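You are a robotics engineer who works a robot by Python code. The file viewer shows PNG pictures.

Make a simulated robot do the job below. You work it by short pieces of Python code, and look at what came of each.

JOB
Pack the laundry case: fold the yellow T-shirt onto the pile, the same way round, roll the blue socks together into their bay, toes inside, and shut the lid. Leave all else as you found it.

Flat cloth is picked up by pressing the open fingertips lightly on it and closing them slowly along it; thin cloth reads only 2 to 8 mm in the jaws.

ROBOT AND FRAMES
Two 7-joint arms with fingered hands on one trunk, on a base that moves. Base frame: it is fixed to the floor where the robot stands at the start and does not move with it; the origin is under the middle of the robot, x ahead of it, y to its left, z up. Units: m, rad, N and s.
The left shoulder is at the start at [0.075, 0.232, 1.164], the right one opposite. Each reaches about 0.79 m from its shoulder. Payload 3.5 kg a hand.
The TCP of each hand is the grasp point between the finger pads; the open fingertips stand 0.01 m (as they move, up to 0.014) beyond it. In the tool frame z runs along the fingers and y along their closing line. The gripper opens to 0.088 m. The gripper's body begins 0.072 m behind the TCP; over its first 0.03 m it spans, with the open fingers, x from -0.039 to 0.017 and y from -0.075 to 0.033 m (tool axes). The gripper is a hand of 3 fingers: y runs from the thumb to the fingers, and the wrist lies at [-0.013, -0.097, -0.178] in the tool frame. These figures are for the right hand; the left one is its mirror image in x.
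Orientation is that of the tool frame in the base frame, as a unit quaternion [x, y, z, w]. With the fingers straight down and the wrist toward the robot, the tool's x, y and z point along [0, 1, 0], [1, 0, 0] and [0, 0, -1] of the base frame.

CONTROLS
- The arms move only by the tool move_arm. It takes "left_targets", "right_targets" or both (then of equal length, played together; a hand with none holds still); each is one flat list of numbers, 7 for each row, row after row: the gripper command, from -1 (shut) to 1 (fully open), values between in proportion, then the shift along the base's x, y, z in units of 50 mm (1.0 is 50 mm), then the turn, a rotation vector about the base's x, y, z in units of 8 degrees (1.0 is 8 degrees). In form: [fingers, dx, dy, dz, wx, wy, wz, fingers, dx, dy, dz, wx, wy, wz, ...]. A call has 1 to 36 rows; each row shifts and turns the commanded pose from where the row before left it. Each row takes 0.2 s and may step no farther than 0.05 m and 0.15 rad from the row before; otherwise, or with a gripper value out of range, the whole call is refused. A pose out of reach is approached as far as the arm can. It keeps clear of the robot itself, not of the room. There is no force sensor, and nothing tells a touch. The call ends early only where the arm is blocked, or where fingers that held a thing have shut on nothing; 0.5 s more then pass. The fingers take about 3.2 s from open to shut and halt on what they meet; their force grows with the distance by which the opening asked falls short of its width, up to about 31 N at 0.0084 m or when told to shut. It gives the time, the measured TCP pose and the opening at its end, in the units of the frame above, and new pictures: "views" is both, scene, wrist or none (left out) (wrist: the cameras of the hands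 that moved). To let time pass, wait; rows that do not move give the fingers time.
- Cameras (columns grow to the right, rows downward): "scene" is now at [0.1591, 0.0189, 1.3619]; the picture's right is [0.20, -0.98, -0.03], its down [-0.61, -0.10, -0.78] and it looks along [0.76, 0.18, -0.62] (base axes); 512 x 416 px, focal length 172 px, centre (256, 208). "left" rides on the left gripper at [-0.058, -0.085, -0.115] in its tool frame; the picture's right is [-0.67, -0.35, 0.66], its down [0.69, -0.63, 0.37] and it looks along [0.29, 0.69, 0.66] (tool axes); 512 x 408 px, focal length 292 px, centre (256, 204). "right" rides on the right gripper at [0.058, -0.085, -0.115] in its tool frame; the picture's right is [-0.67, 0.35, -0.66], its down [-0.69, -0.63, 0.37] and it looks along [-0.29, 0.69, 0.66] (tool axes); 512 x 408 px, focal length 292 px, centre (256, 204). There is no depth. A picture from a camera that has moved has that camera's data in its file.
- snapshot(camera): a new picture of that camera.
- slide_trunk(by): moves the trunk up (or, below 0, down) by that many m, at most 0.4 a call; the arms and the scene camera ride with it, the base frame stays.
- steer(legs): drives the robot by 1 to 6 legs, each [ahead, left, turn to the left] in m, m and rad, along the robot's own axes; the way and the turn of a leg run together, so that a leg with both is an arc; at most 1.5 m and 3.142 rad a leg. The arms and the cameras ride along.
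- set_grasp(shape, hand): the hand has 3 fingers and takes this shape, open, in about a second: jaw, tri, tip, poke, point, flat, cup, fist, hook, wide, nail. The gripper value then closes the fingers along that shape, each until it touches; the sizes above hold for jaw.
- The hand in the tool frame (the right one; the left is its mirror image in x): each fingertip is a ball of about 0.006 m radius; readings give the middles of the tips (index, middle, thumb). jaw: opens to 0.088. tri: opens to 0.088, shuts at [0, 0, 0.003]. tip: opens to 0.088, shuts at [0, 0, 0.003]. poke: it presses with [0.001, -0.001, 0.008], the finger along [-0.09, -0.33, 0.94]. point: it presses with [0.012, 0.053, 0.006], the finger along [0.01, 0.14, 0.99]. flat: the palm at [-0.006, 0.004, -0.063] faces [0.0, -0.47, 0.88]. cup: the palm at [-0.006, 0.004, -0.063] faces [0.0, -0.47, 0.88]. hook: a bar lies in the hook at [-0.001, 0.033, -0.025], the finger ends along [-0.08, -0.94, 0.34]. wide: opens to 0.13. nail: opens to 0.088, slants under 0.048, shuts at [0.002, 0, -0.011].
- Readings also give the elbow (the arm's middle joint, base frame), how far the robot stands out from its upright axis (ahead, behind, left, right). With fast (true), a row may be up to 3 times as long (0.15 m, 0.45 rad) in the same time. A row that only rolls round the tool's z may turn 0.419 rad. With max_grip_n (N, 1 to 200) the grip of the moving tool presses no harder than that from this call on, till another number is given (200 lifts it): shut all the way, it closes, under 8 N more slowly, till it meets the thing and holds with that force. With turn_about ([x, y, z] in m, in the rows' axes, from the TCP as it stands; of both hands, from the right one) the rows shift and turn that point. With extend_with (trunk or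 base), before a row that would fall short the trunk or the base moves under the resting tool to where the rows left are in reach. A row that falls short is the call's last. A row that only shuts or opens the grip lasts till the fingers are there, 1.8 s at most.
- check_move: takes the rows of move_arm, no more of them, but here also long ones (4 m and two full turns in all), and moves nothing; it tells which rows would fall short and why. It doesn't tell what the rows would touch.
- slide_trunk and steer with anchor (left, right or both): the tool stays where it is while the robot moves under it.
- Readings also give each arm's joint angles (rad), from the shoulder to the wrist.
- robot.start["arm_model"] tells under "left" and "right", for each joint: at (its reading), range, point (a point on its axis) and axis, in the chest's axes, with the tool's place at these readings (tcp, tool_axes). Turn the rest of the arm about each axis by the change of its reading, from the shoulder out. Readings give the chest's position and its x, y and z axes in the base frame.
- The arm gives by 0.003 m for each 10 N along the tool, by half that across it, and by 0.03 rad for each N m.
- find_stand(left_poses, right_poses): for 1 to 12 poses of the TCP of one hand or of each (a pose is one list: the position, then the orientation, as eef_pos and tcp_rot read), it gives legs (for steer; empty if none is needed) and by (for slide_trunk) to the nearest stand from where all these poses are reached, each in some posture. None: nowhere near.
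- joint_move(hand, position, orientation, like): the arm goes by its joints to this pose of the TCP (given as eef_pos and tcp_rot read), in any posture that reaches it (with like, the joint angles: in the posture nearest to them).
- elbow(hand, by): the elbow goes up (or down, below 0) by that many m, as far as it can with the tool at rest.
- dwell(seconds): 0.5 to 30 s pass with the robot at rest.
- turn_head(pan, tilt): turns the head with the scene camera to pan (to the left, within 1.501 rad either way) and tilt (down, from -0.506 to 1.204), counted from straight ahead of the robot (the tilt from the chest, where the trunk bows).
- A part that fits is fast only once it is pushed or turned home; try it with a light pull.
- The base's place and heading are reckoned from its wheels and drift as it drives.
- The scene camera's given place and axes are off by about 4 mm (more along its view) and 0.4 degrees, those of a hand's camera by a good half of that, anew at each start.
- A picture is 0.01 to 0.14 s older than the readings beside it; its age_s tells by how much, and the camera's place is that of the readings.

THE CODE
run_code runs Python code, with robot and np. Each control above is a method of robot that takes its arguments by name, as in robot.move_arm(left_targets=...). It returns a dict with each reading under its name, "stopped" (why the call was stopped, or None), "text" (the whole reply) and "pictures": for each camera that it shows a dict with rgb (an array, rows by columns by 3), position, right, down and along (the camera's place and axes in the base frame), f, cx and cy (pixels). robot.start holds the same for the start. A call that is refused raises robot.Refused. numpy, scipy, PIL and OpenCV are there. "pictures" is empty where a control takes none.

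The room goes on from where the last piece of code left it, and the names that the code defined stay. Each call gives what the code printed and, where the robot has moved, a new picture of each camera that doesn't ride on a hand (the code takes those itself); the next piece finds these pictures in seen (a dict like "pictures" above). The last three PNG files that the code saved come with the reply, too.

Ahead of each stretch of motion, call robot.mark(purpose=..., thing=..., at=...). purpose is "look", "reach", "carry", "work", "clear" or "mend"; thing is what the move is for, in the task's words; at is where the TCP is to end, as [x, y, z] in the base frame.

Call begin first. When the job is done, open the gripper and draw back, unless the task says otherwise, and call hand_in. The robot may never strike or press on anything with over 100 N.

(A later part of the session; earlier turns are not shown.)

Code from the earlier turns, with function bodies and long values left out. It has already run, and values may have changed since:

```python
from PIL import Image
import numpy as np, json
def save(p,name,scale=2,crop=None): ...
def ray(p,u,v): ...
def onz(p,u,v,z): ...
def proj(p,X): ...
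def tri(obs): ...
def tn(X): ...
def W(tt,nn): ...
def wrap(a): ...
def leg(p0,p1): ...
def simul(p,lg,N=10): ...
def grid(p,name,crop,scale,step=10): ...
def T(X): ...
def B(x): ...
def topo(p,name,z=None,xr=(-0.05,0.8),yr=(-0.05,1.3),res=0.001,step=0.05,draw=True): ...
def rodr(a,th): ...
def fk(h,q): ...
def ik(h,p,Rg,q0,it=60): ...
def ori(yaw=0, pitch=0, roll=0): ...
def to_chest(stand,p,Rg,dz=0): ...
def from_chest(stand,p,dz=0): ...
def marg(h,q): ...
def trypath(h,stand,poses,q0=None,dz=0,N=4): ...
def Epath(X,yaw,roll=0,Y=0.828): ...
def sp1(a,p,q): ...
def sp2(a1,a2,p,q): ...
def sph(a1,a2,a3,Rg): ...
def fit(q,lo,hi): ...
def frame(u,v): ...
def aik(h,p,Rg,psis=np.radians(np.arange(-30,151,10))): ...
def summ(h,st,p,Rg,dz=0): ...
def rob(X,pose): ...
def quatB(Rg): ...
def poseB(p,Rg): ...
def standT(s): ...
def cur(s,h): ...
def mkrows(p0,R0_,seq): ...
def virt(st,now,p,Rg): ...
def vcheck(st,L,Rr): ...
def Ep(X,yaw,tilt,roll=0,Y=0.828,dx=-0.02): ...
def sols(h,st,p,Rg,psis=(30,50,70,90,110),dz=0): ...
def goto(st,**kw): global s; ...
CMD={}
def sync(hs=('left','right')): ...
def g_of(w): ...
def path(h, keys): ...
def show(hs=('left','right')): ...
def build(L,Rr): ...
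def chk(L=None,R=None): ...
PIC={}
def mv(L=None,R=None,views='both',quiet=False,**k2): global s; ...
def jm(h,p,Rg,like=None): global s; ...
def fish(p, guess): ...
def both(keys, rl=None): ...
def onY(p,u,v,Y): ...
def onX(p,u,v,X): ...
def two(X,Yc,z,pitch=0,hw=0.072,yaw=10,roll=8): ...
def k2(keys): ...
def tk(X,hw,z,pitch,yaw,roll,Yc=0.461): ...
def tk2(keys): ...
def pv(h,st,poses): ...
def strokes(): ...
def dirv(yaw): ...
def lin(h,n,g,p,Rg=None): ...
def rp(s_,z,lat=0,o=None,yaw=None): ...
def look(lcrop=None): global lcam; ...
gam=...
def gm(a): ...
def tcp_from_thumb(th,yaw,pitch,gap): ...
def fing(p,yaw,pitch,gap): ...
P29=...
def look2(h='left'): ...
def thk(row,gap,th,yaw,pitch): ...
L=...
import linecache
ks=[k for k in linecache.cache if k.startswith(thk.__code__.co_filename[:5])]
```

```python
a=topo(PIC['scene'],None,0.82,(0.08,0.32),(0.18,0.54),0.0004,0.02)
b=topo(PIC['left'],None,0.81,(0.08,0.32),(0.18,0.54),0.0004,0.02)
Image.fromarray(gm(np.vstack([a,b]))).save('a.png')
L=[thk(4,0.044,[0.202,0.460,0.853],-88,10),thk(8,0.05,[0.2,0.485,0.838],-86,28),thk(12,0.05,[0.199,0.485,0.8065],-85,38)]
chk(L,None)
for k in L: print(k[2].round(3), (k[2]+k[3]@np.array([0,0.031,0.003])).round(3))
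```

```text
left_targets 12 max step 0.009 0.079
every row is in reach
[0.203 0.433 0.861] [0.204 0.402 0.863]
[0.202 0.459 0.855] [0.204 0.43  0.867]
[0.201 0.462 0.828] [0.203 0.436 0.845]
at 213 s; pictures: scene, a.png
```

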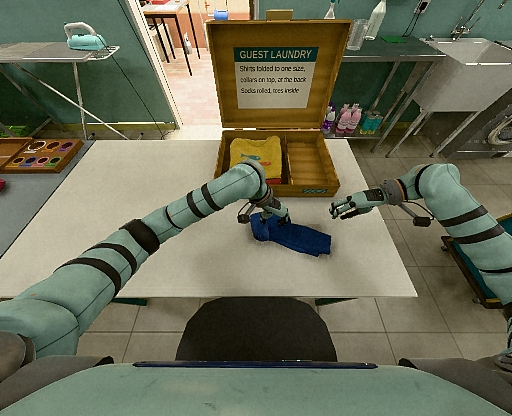

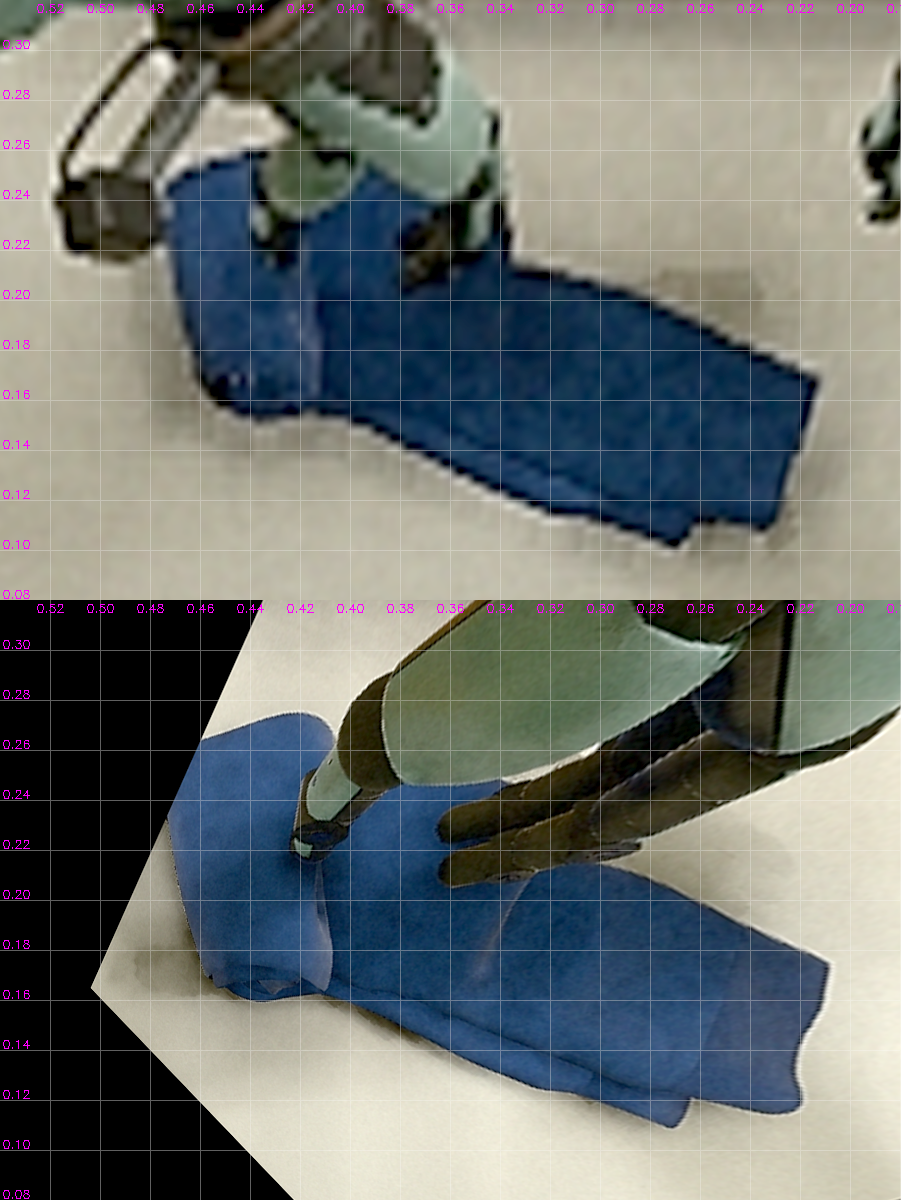

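```python
L=[thk(4,0.044,[0.202,0.458,0.852],-88,10),thk(8,0.05,[0.2,0.482,0.836],-86,28),thk(12,0.05,[0.199,0.481,0.8065],-85,38)]
robot.mark(purpose='work',thing='take a new hold of the sock roll',at=B(L[-1][2]).tolist())
mv(L,None);look2()
```

```text
t 215.4 chest 1.1447
left p [0.2008 0.4592 0.8321] err [-0.0002  0.0008  0.004 ] rot [-0.002 -0.005  0.005] gap 0.0461 q [0.325, 0.335, -0.353, 1.822, 1.84, -1.269, -0.745] 
   tips [[-0.0045, 0.0317, 0.0036], [0.0095, 0.0309, 0.0042], [0.0001, -0.0258, 0.0022]] tipz [0.8428 0.8419 0.8084] elbow [-0.055  0.779  0.861]
at 215 s; pictures: scene, a.png, b.png
```

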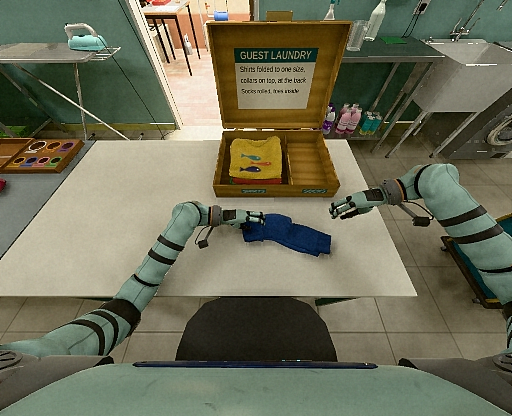

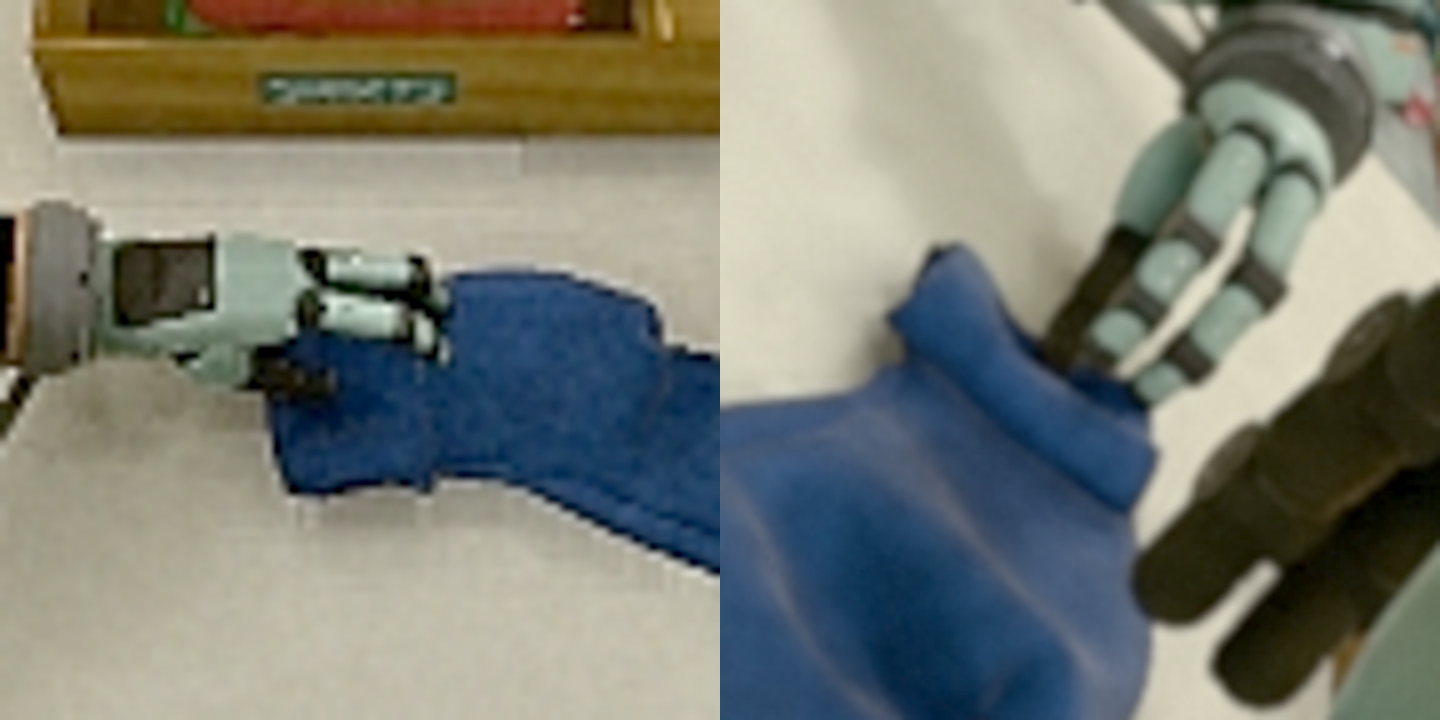

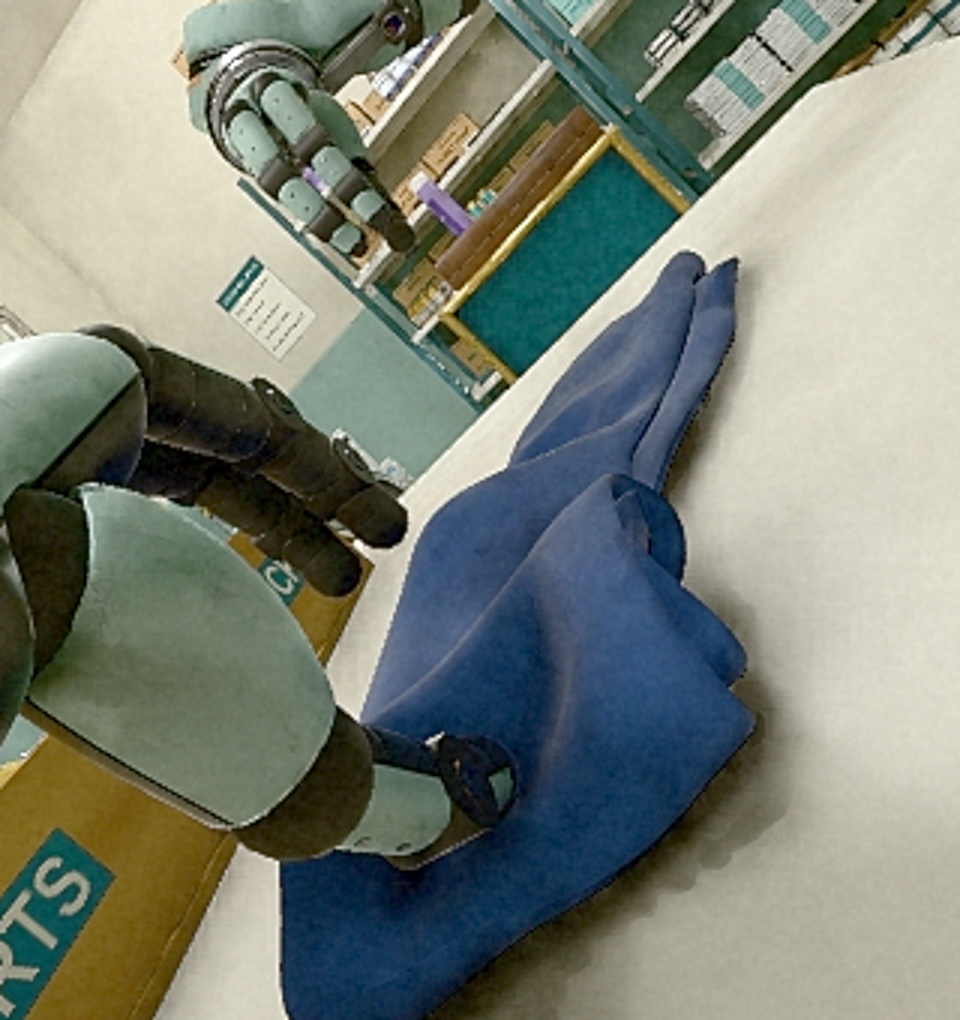

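```python
a=topo(PIC['scene'],None,0.815,(0.1,0.3),(0.36,0.56),0.00028,0.02)
b=topo(PIC['left'],None,0.808,(0.1,0.3),(0.36,0.56),0.00028,0.02)
Image.fromarray(gm(np.hstack([a,b]))).save('a.png')
gam(PIC['left'],'b.png',2); gam(PIC['right'],'c.png',5,(120,90,300,260))
```

```text
at 215 s; pictures: a.png, b.png, c.png
```

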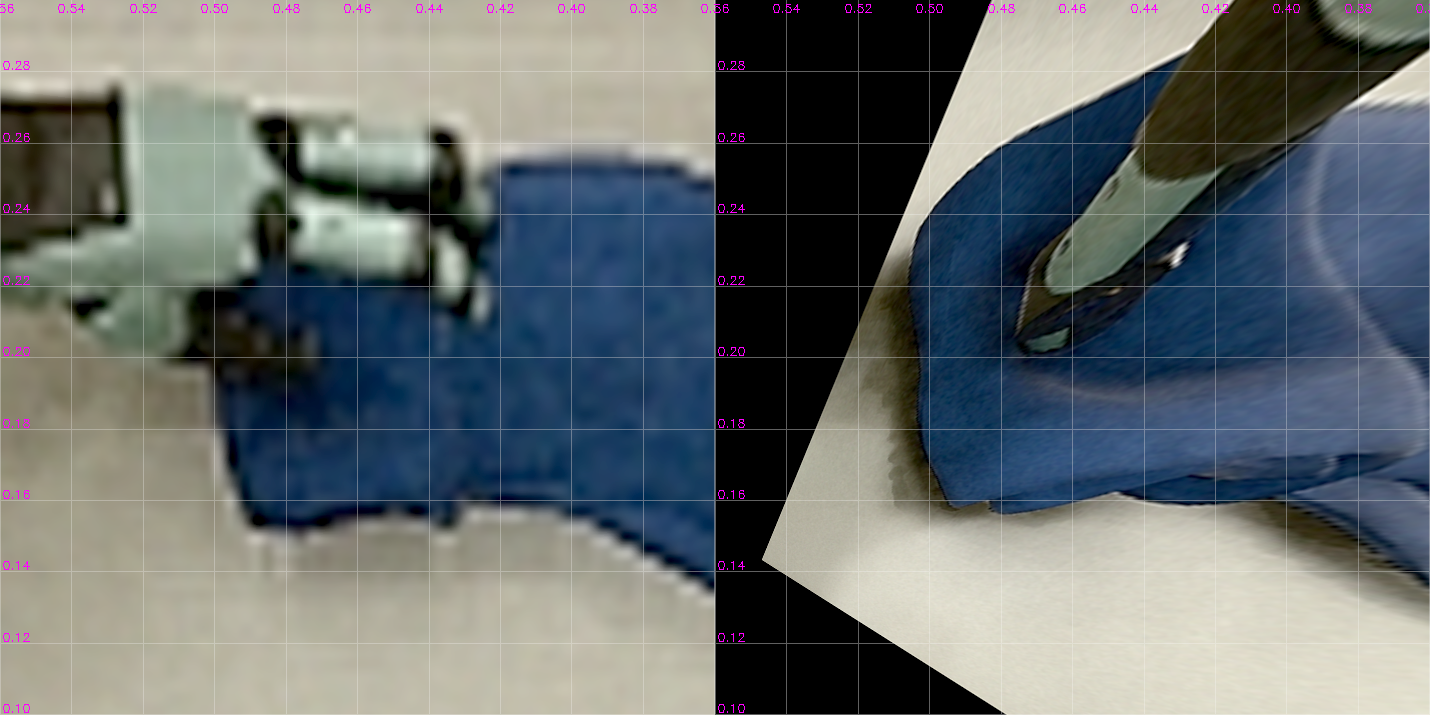

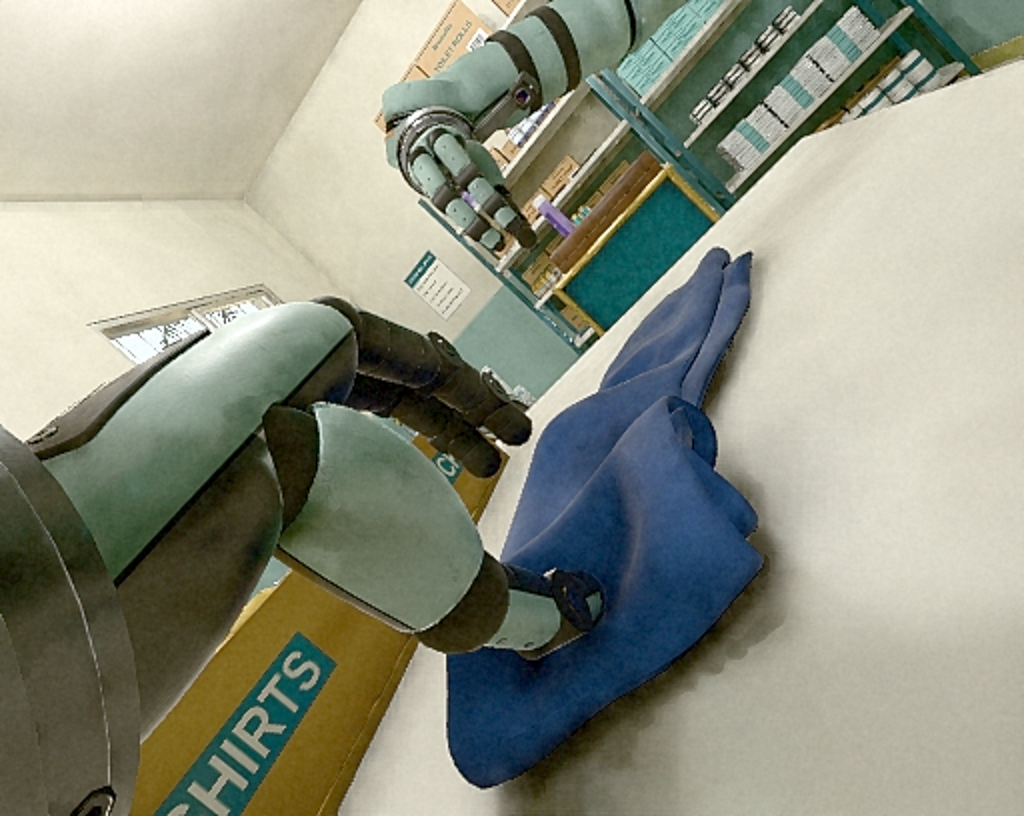

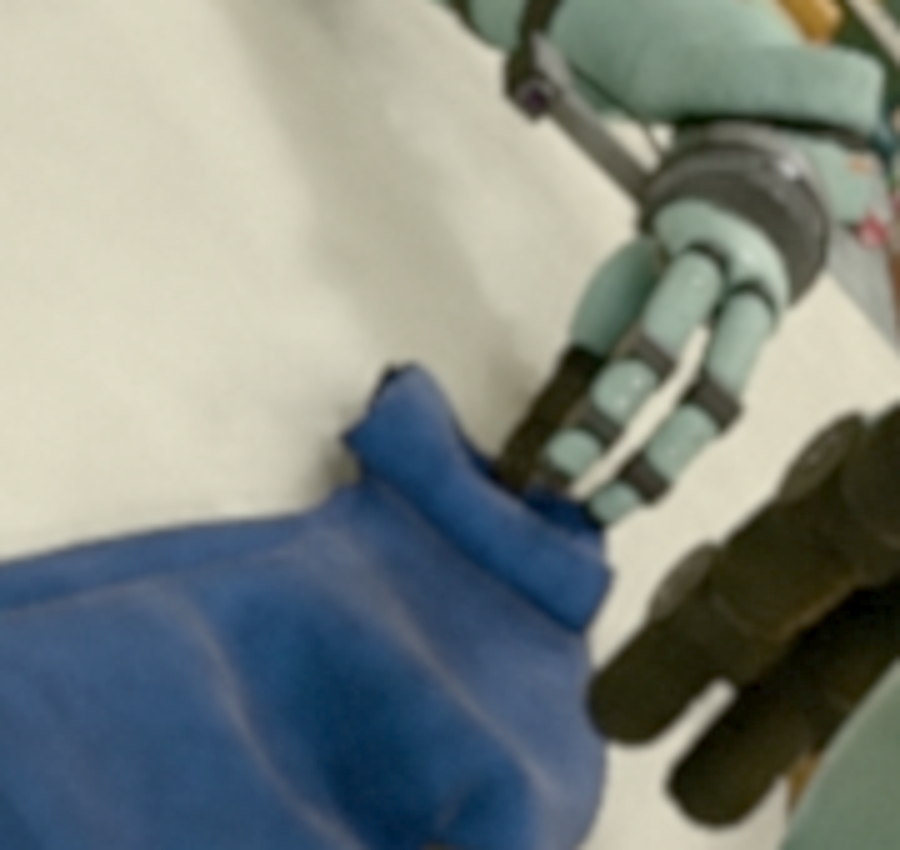

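```python
def fk(row,gap,f,yaw,pitch): return (row,g_of(gap),np.array(f)-ori(yaw,pitch)@np.array([0,gap/2+0.0062,0.004]),ori(yaw,pitch))
print(T(tri([(PIC['left'],336,198.5),(PIC['right'],200,163.6)])[0]) if isinstance(tri([(PIC['left'],336,198.5),(PIC['right'],200,163.6)]),tuple) else T(tri([(PIC['left'],336,198.5),(PIC['right'],200,163.6)])))
L=[thk(3,0.033,[0.199,0.479,0.8135],-86,18),fk(6,0.018,[0.201,0.450,0.82],-87,-6),fk(9,0.034,[0.201,0.450,0.82],-88,-17),fk(12,0.05,[0.201,0.450,0.82],-88,-8),fk(16,0.057,[0.201,0.450,0.82],-88,11)]
for k in L:
    g=(k[1]+1)/2*0.088
    print(k[2].round(3),'th',(k[2]+k[3]@np.array([0,-g/2-0.0062,0.003])).round(3),'f',(k[2]+k[3]@np.array([0,g/2+0.0062,0.004])).round(3))
if chk(L,None):
    robot.mark(purpose='mend',thing='get the thumb behind the sock roll',at=B(L[-1][2]).tolist())
    mv(L,None);look2()
```

```text
[0.1543 0.4519 0.8304]
[0.2   0.458 0.823] th [0.199 0.479 0.814] f [0.202 0.436 0.827]
[0.2   0.465 0.826] th [0.199 0.48  0.824] f [0.201 0.45  0.82 ]
[0.2   0.471 0.831] th [0.199 0.494 0.835] f [0.201 0.45  0.82 ]
[0.2   0.48  0.828] th [0.199 0.512 0.83 ] f [0.201 0.45  0.82 ]
[0.2   0.485 0.817] th [0.199 0.518 0.808] f [0.201 0.45  0.82 ]
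left_targets 16 max step 0.004 0.14
every row is in reach
t 219.1 chest 1.1444
left p [0.1996 0.4847 0.8179] err [-0.0002 -0.0001  0.0006] rot [-0.004 -0.003  0.001] gap 0.057 q [0.534, 0.492, -0.534, 1.915, 1.618, -1.491, -0.257] 
   tips [[-0.0047, 0.0336, 0.0026], [0.0088, 0.0343, 0.0026], [-0.0009, -0.0348, 0.0025]] tipz [0.8159 0.8161 0.8027] elbow [0.007 0.809 0.898]
at 219 s; pictures: scene, a.png, b.png
```

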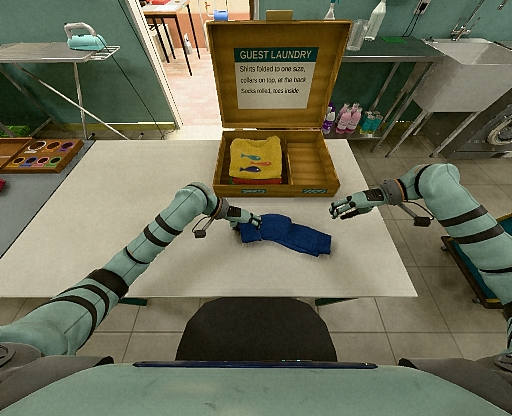

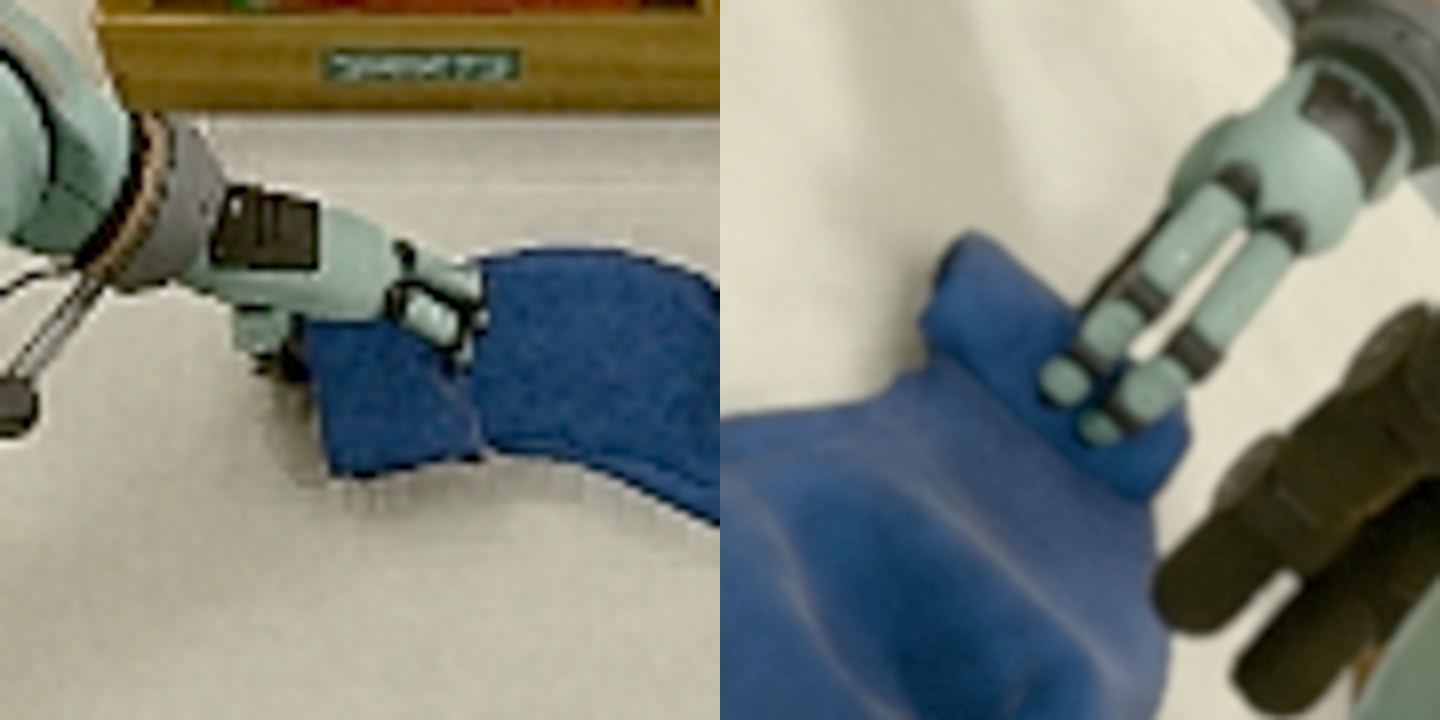

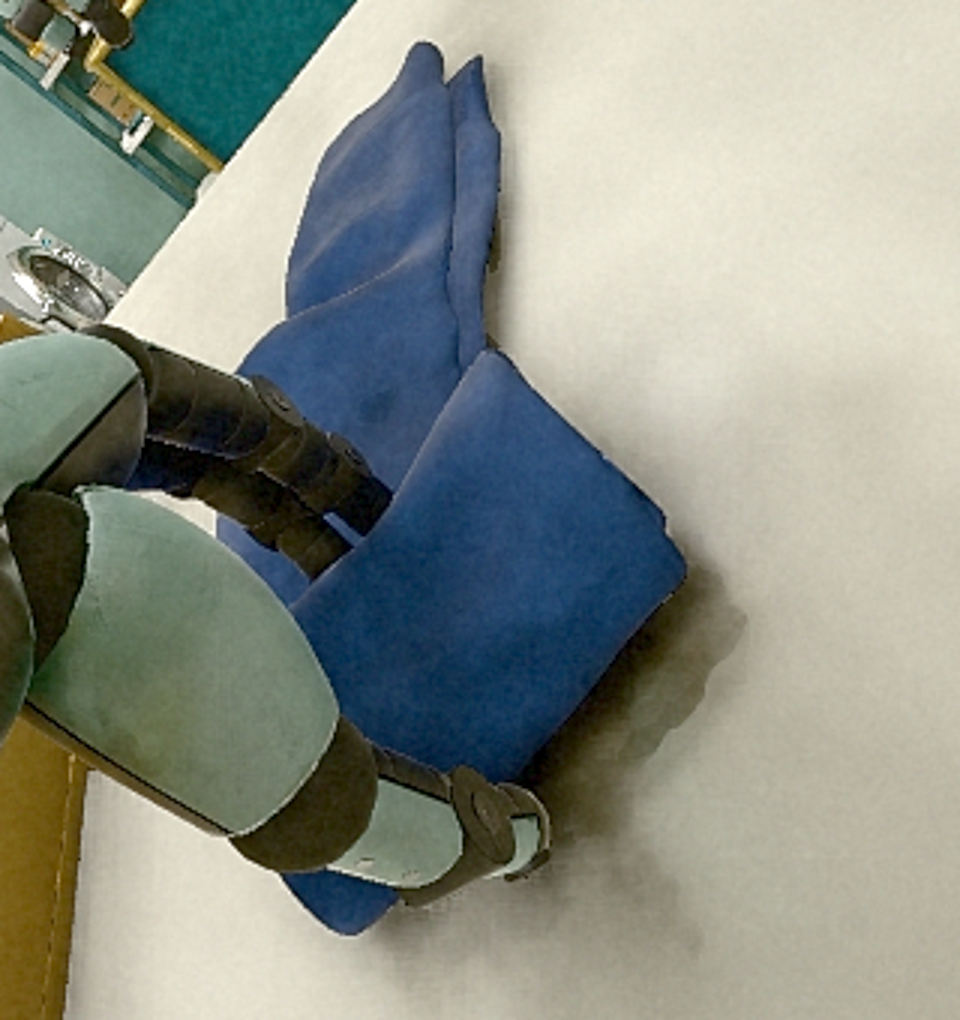

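```python
L=[thk(3,0.06,[0.199,0.515,0.8065],-88,29),thk(6,0.047,[0.199,0.510,0.8065],-88,38)]
pl=L[-1][2]
L+=[(6+k,g_of(0.047-0.0055*k),pl+(0.008*dirv(-88)+np.array([0,0,-0.0095]))*k/6,ori(-88,38)) for k in range(1,7)]
robot.mark(purpose='work',thing='roll the blue socks, toes inside',at=B(L[-1][2]).tolist())
L+=[(13,-1,None,None)]
if chk(L,None):
    mv(L,None,max_grip_n=8);look2()
```

```text
left_targets 13 max step 0.004 0.105
every row is in reach
t 222.5 chest 1.1442
left p [0.1994 0.48   0.8189] err [-0.0006 -0.0005  0.0013] rot [-0.006 -0.001  0.007] gap 0.0131 q [0.321, 0.37, -0.326, 1.768, 1.962, -1.342, -0.817] 
   tips [[-0.0055, 0.0089, 0.0032], [0.0092, 0.0117, 0.0015], [0.0003, -0.0084, 0.0008]] tipz [0.8159 0.819  0.8071] elbow [-0.055  0.79   0.864]
at 223 s; pictures: scene, a.png, b.png
```

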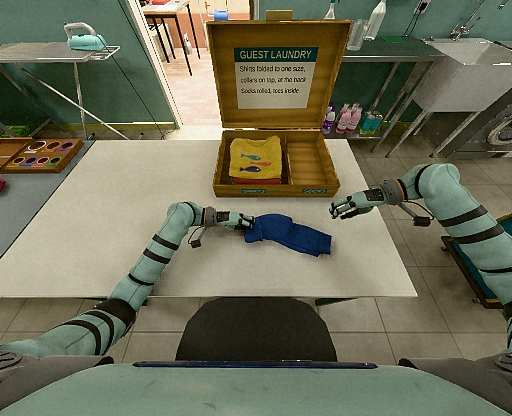

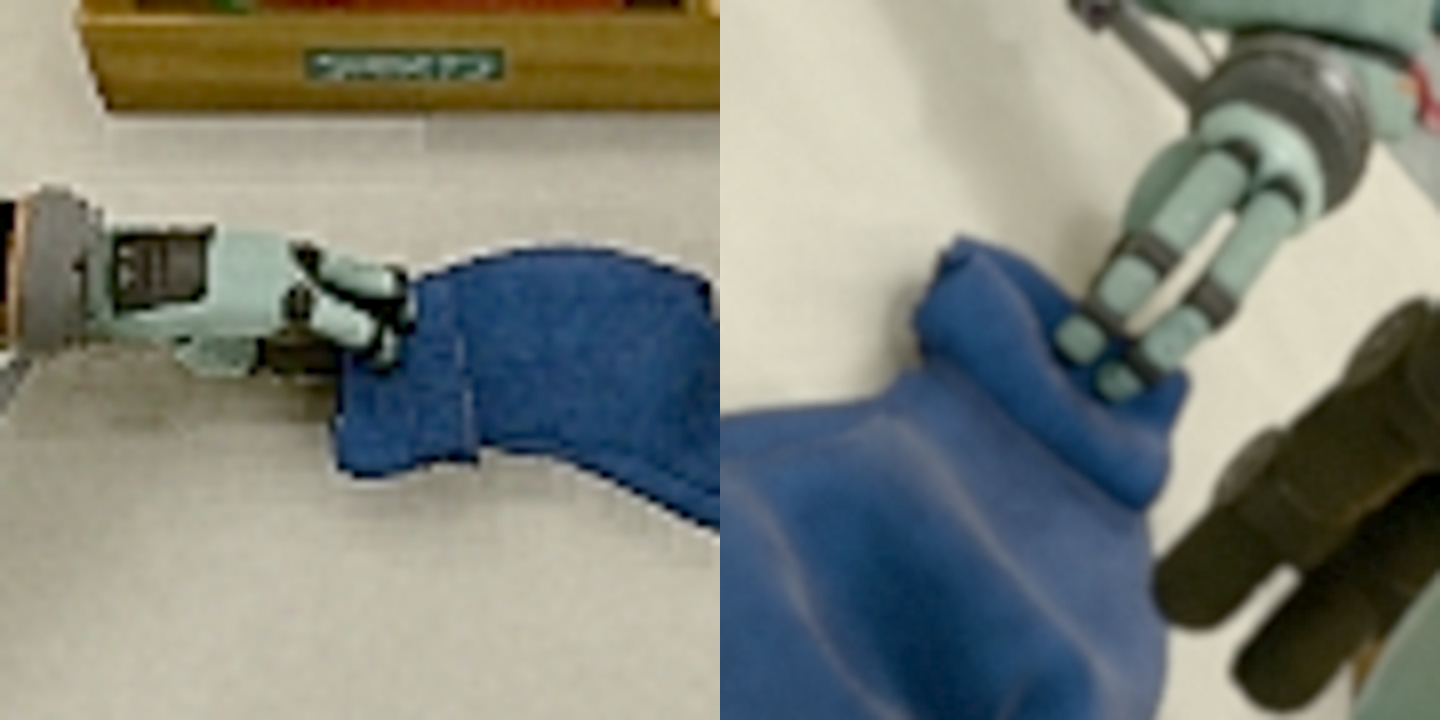

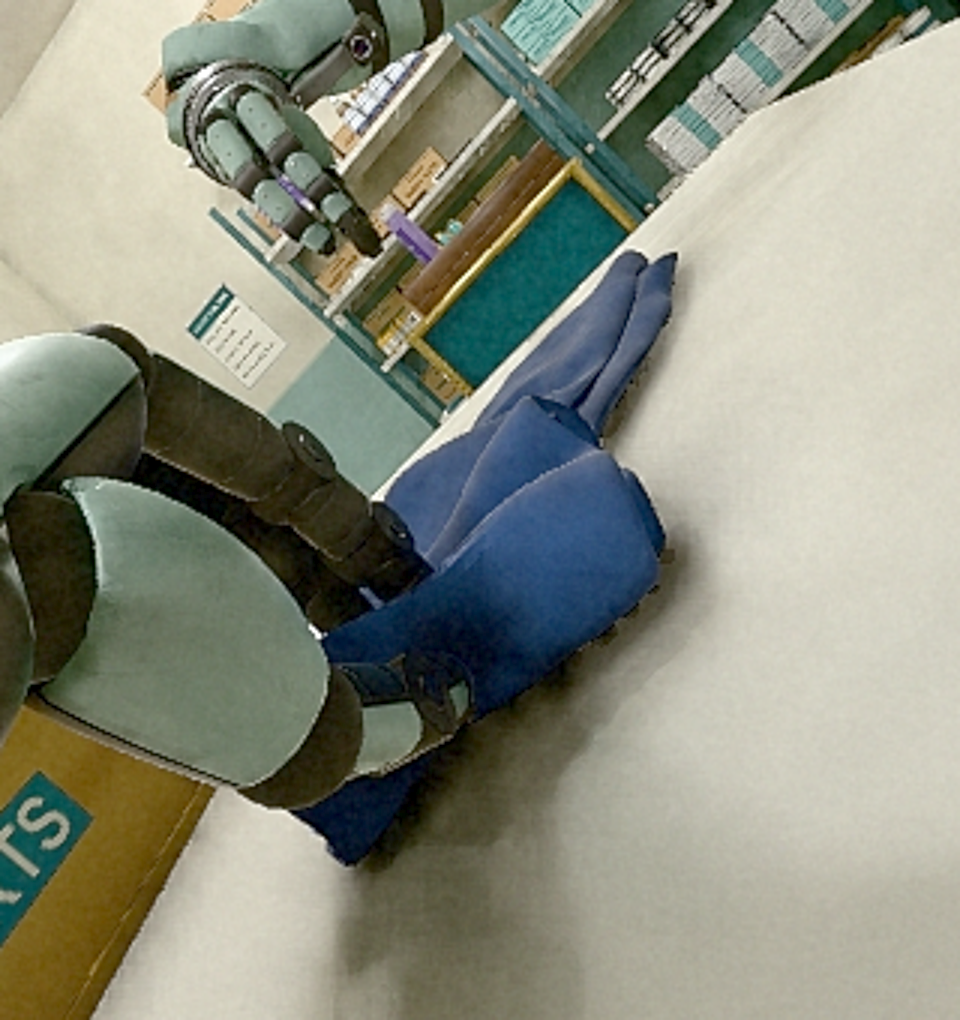

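```python
a=topo(P29,None,0.812,(0.08,0.3),(0.16,0.6),0.0005,0.02)
b=topo(PIC['scene'],None,0.812,(0.08,0.3),(0.16,0.6),0.0005,0.02)
Image.fromarray(gm(np.vstack([a,b]))).save('a.png')
for Ye,pe in [(0.42,-66),(0.46,-66),(0.46,-78),(0.50,-78),(0.54,-78),(0.54,-90)]:
    p0=CMD['left'][0]
    L=[(4,None,[0.2,0.48+(Ye-0.48)*0.1,0.845],ori(-89,12)),(9,None,[0.2,0.48+(Ye-0.48)*0.4,0.858],ori(-92,-20)),(14,None,[0.2,0.48+(Ye-0.48)*0.8,0.85],ori(-94,-50)),(20,None,[0.2,Ye,0.835],ori(-95,pe))]
    print(Ye,pe);chk(L,None)
```

```text
0.42 -66
left_targets 20 max step 0.009 0.114
every row is in reach
0.46 -66
left_targets 20 max step 0.008 0.114
every row is in reach
0.46 -78
left_targets 20 max step 0.008 0.114
every row is in reach
0.5 -78
left_targets 20 max step 0.008 0.114
every row is in reach
0.54 -78
left_targets 20 max step 0.008 0.114
every row is in reach
0.54 -90
left_targets 20 max step 0.008 0.116
every row is in reach
at 223 s; pictures: scene, a.png
```

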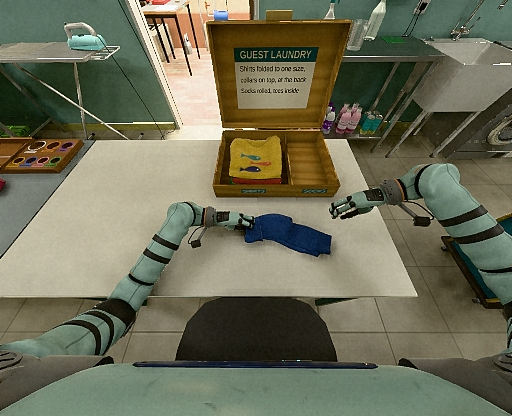

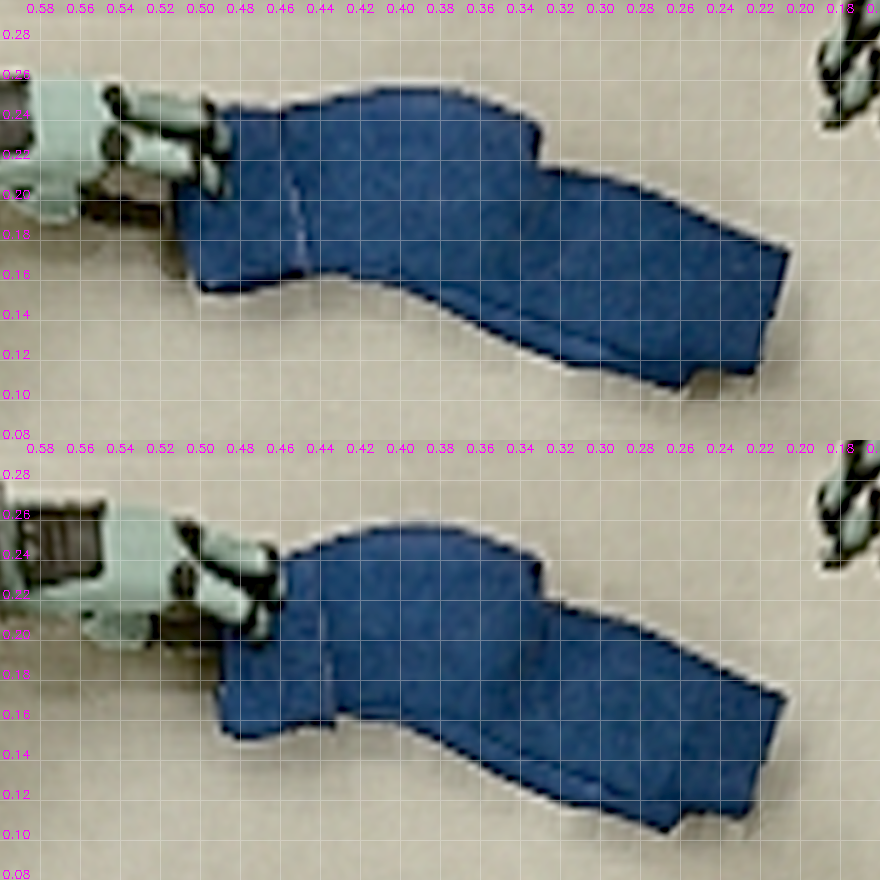

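```python
L=[(5,None,[0.2,0.535,0.836],ori(-88,24)),(8,None,[0.2,0.533,0.851],ori(-89,3)),(12,None,[0.2,0.507,0.859],ori(-91,-26)),(16,None,[0.199,0.476,0.851],ori(-93,-54)),(19,None,[0.198,0.451,0.835],ori(-94,-73))]
if chk(L,None):
    robot.mark(purpose='work',thing='roll the blue socks, toes inside',at=B(L[-1][2]).tolist())
    mv(L,None);look2()
```

```text
left_targets 19 max step 0.018 0.127
every row is in reach
t 227.0 chest 1.144
left p [0.1984 0.4512 0.8358] err [0.0004 0.0002 0.0008] rot [-0.004 -0.005 -0.005] gap 0.007 q [1.55, -0.003, -1.566, 1.141, 2.241, -2.391, 0.754] 
   tips [[-0.0047, 0.0064, 0.0016], [0.0098, 0.0079, 0.0024], [-0.0003, -0.0086, 0.002]] tipz [0.8232 0.8216 0.8374] elbow [0.148 0.579 1.075]
at 227 s; pictures: scene, a.png, b.png
```

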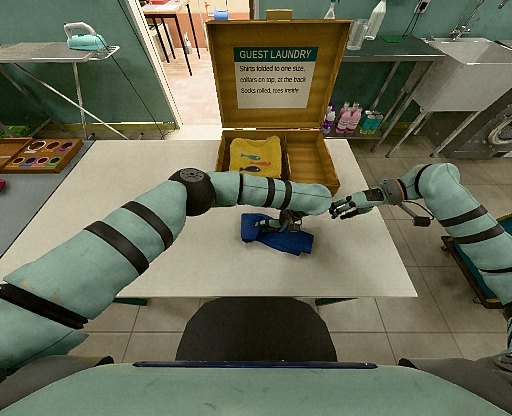

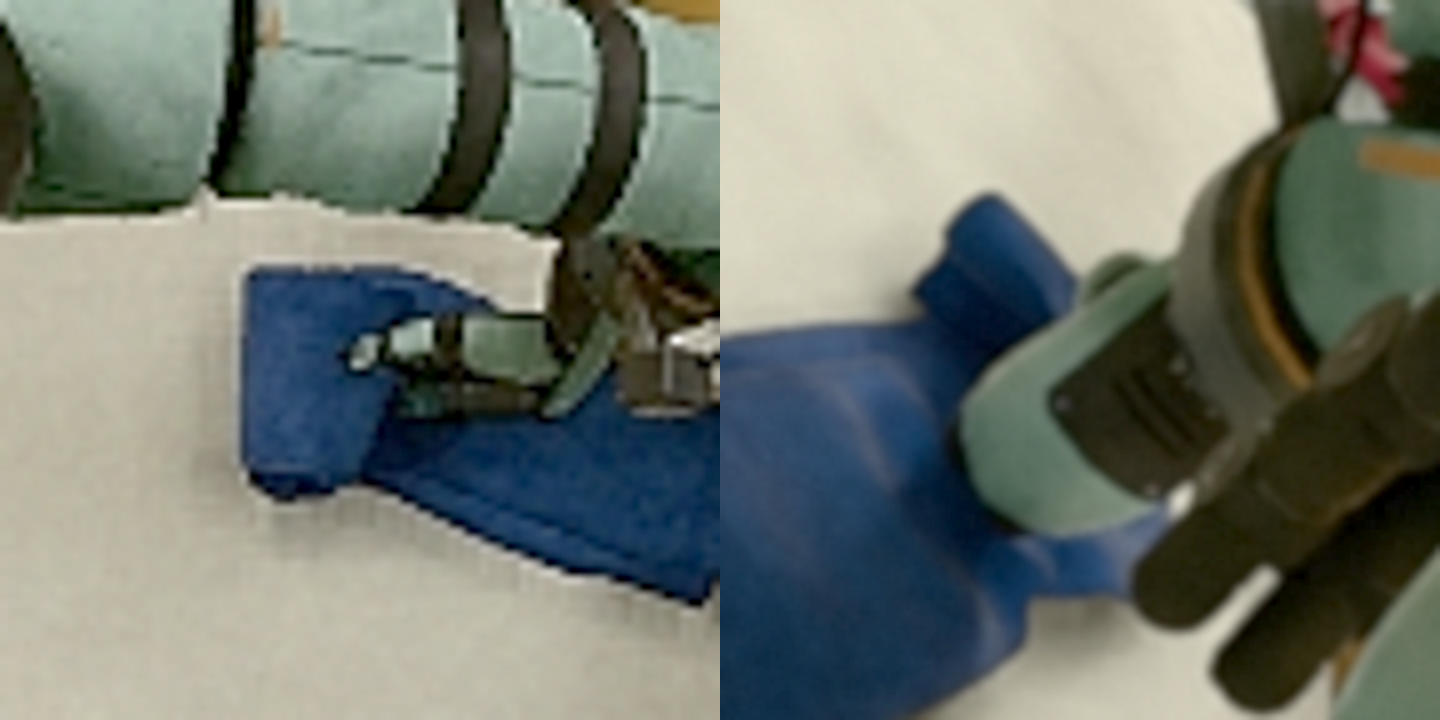

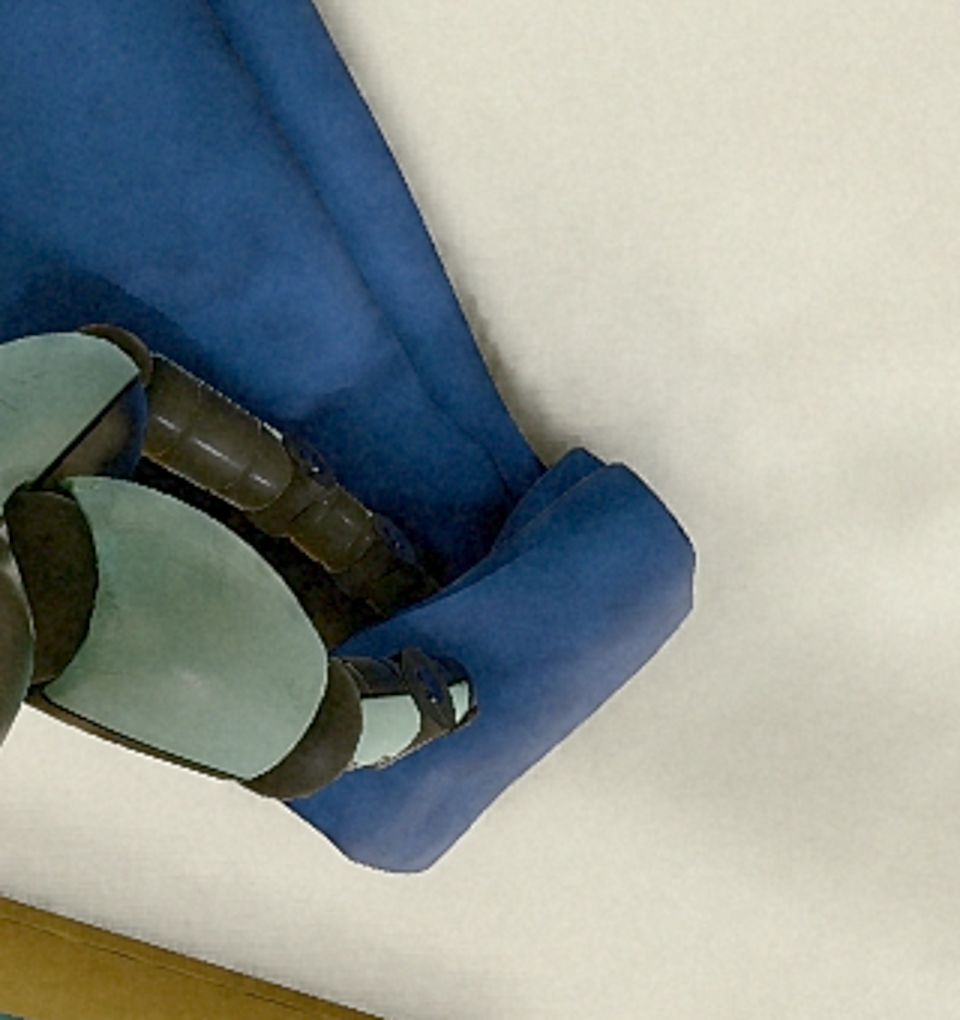

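```python
P30,l30,r30=PIC['scene'],PIC['left'],PIC['right']
a=topo(P30,None,0.82,(0.08,0.3),(0.22,0.56),0.0004,0.02)
Image.fromarray(gm(a)).save('a.png')
def con(p,name,sc,crop,g=0.6,hi=200):
    im=Image.fromarray(p['rgb']).crop(crop);im=im.resize((im.width*sc,im.height*sc),Image.BICUBIC)
    x=np.array(im)[...,2].astype(float);lo=np.percentile(x,1)
    Image.fromarray((255*np.clip((x-lo)/(hi-lo),0,1)**g).astype(np.uint8)).save(name)
con(r30,'b.png',10,(160,125,250,205),0.8,130)
con(P30,'c.png',18,(232,205,290,252),0.8,160)
```

```text
at 227 s; pictures: a.png, b.png, c.png
```

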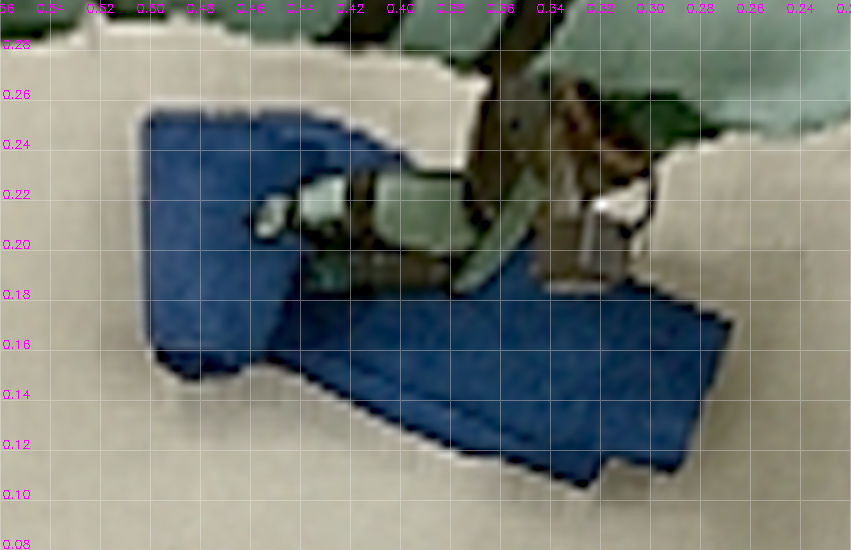

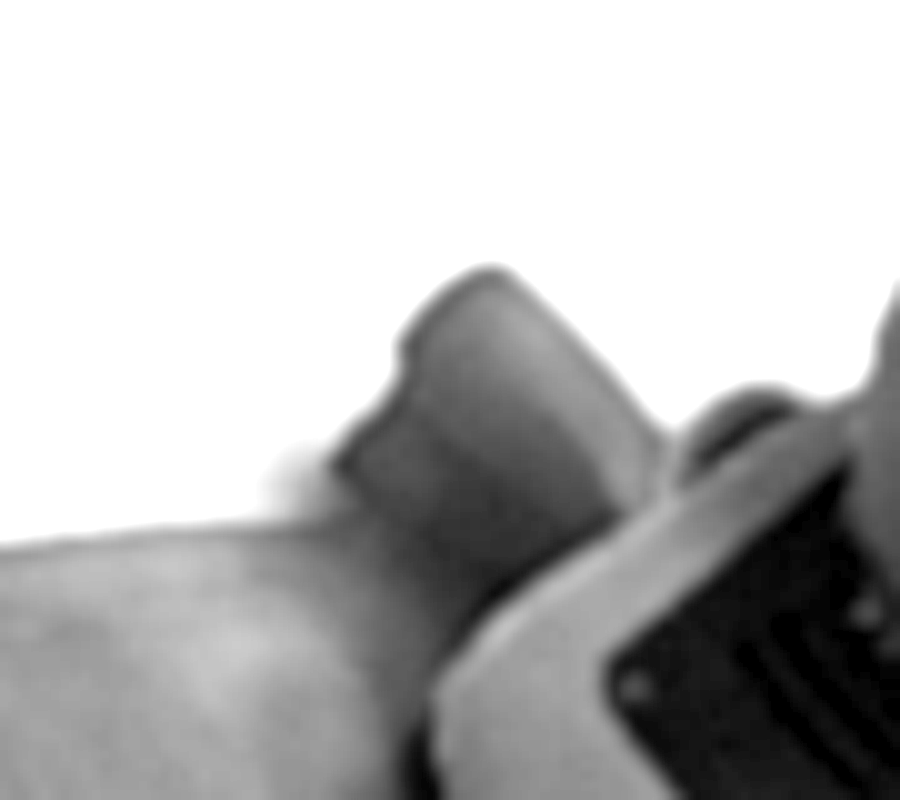

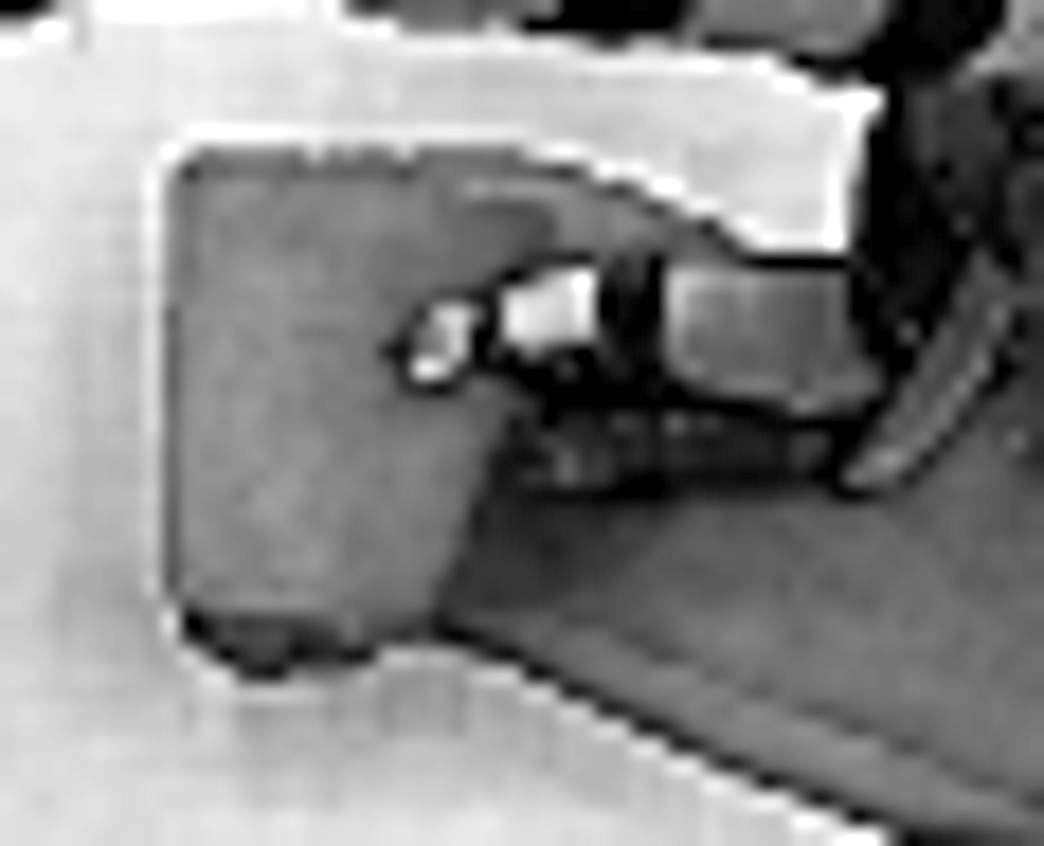

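```python
L=[thk(3,0.012,[0.198,0.440,0.841],-94,-55),thk(6,0.024,[0.198,0.436,0.837],-94,-31),thk(9,0.036,[0.198,0.434,0.827],-94,-7),thk(13,0.046,[0.198,0.434,0.868],-95,8)]
if chk(L,None):
    robot.mark(purpose='work',thing='take a new hold of the sock roll',at=B(L[-1][2]).tolist())
    mv(L,None);look2()
    Image.fromarray(gm(topo(PIC['scene'],None,0.82,(0.08,0.3),(0.22,0.56),0.0004,0.02))).save('c.png')
```

```text
left_targets 13 max step 0.018 0.14
every row is in reach
t 230.1 chest 1.1443
left p [0.1957 0.4051 0.8759] err [ 0.0001 -0.0005  0.0009] rot [-0.002 -0.001 -0.003] gap 0.0448 q [0.853, 0.414, -0.719, 1.859, 1.665, -1.529, -0.037] 
   tips [[-0.0054, 0.0287, 0.0036], [0.0098, 0.029, 0.0033], [0.0008, -0.0285, 0.0031]] tipz [0.8704 0.8707 0.8628] elbow [0.087 0.763 0.942]
at 230 s; pictures: scene, a.png, b.png, c.png
```

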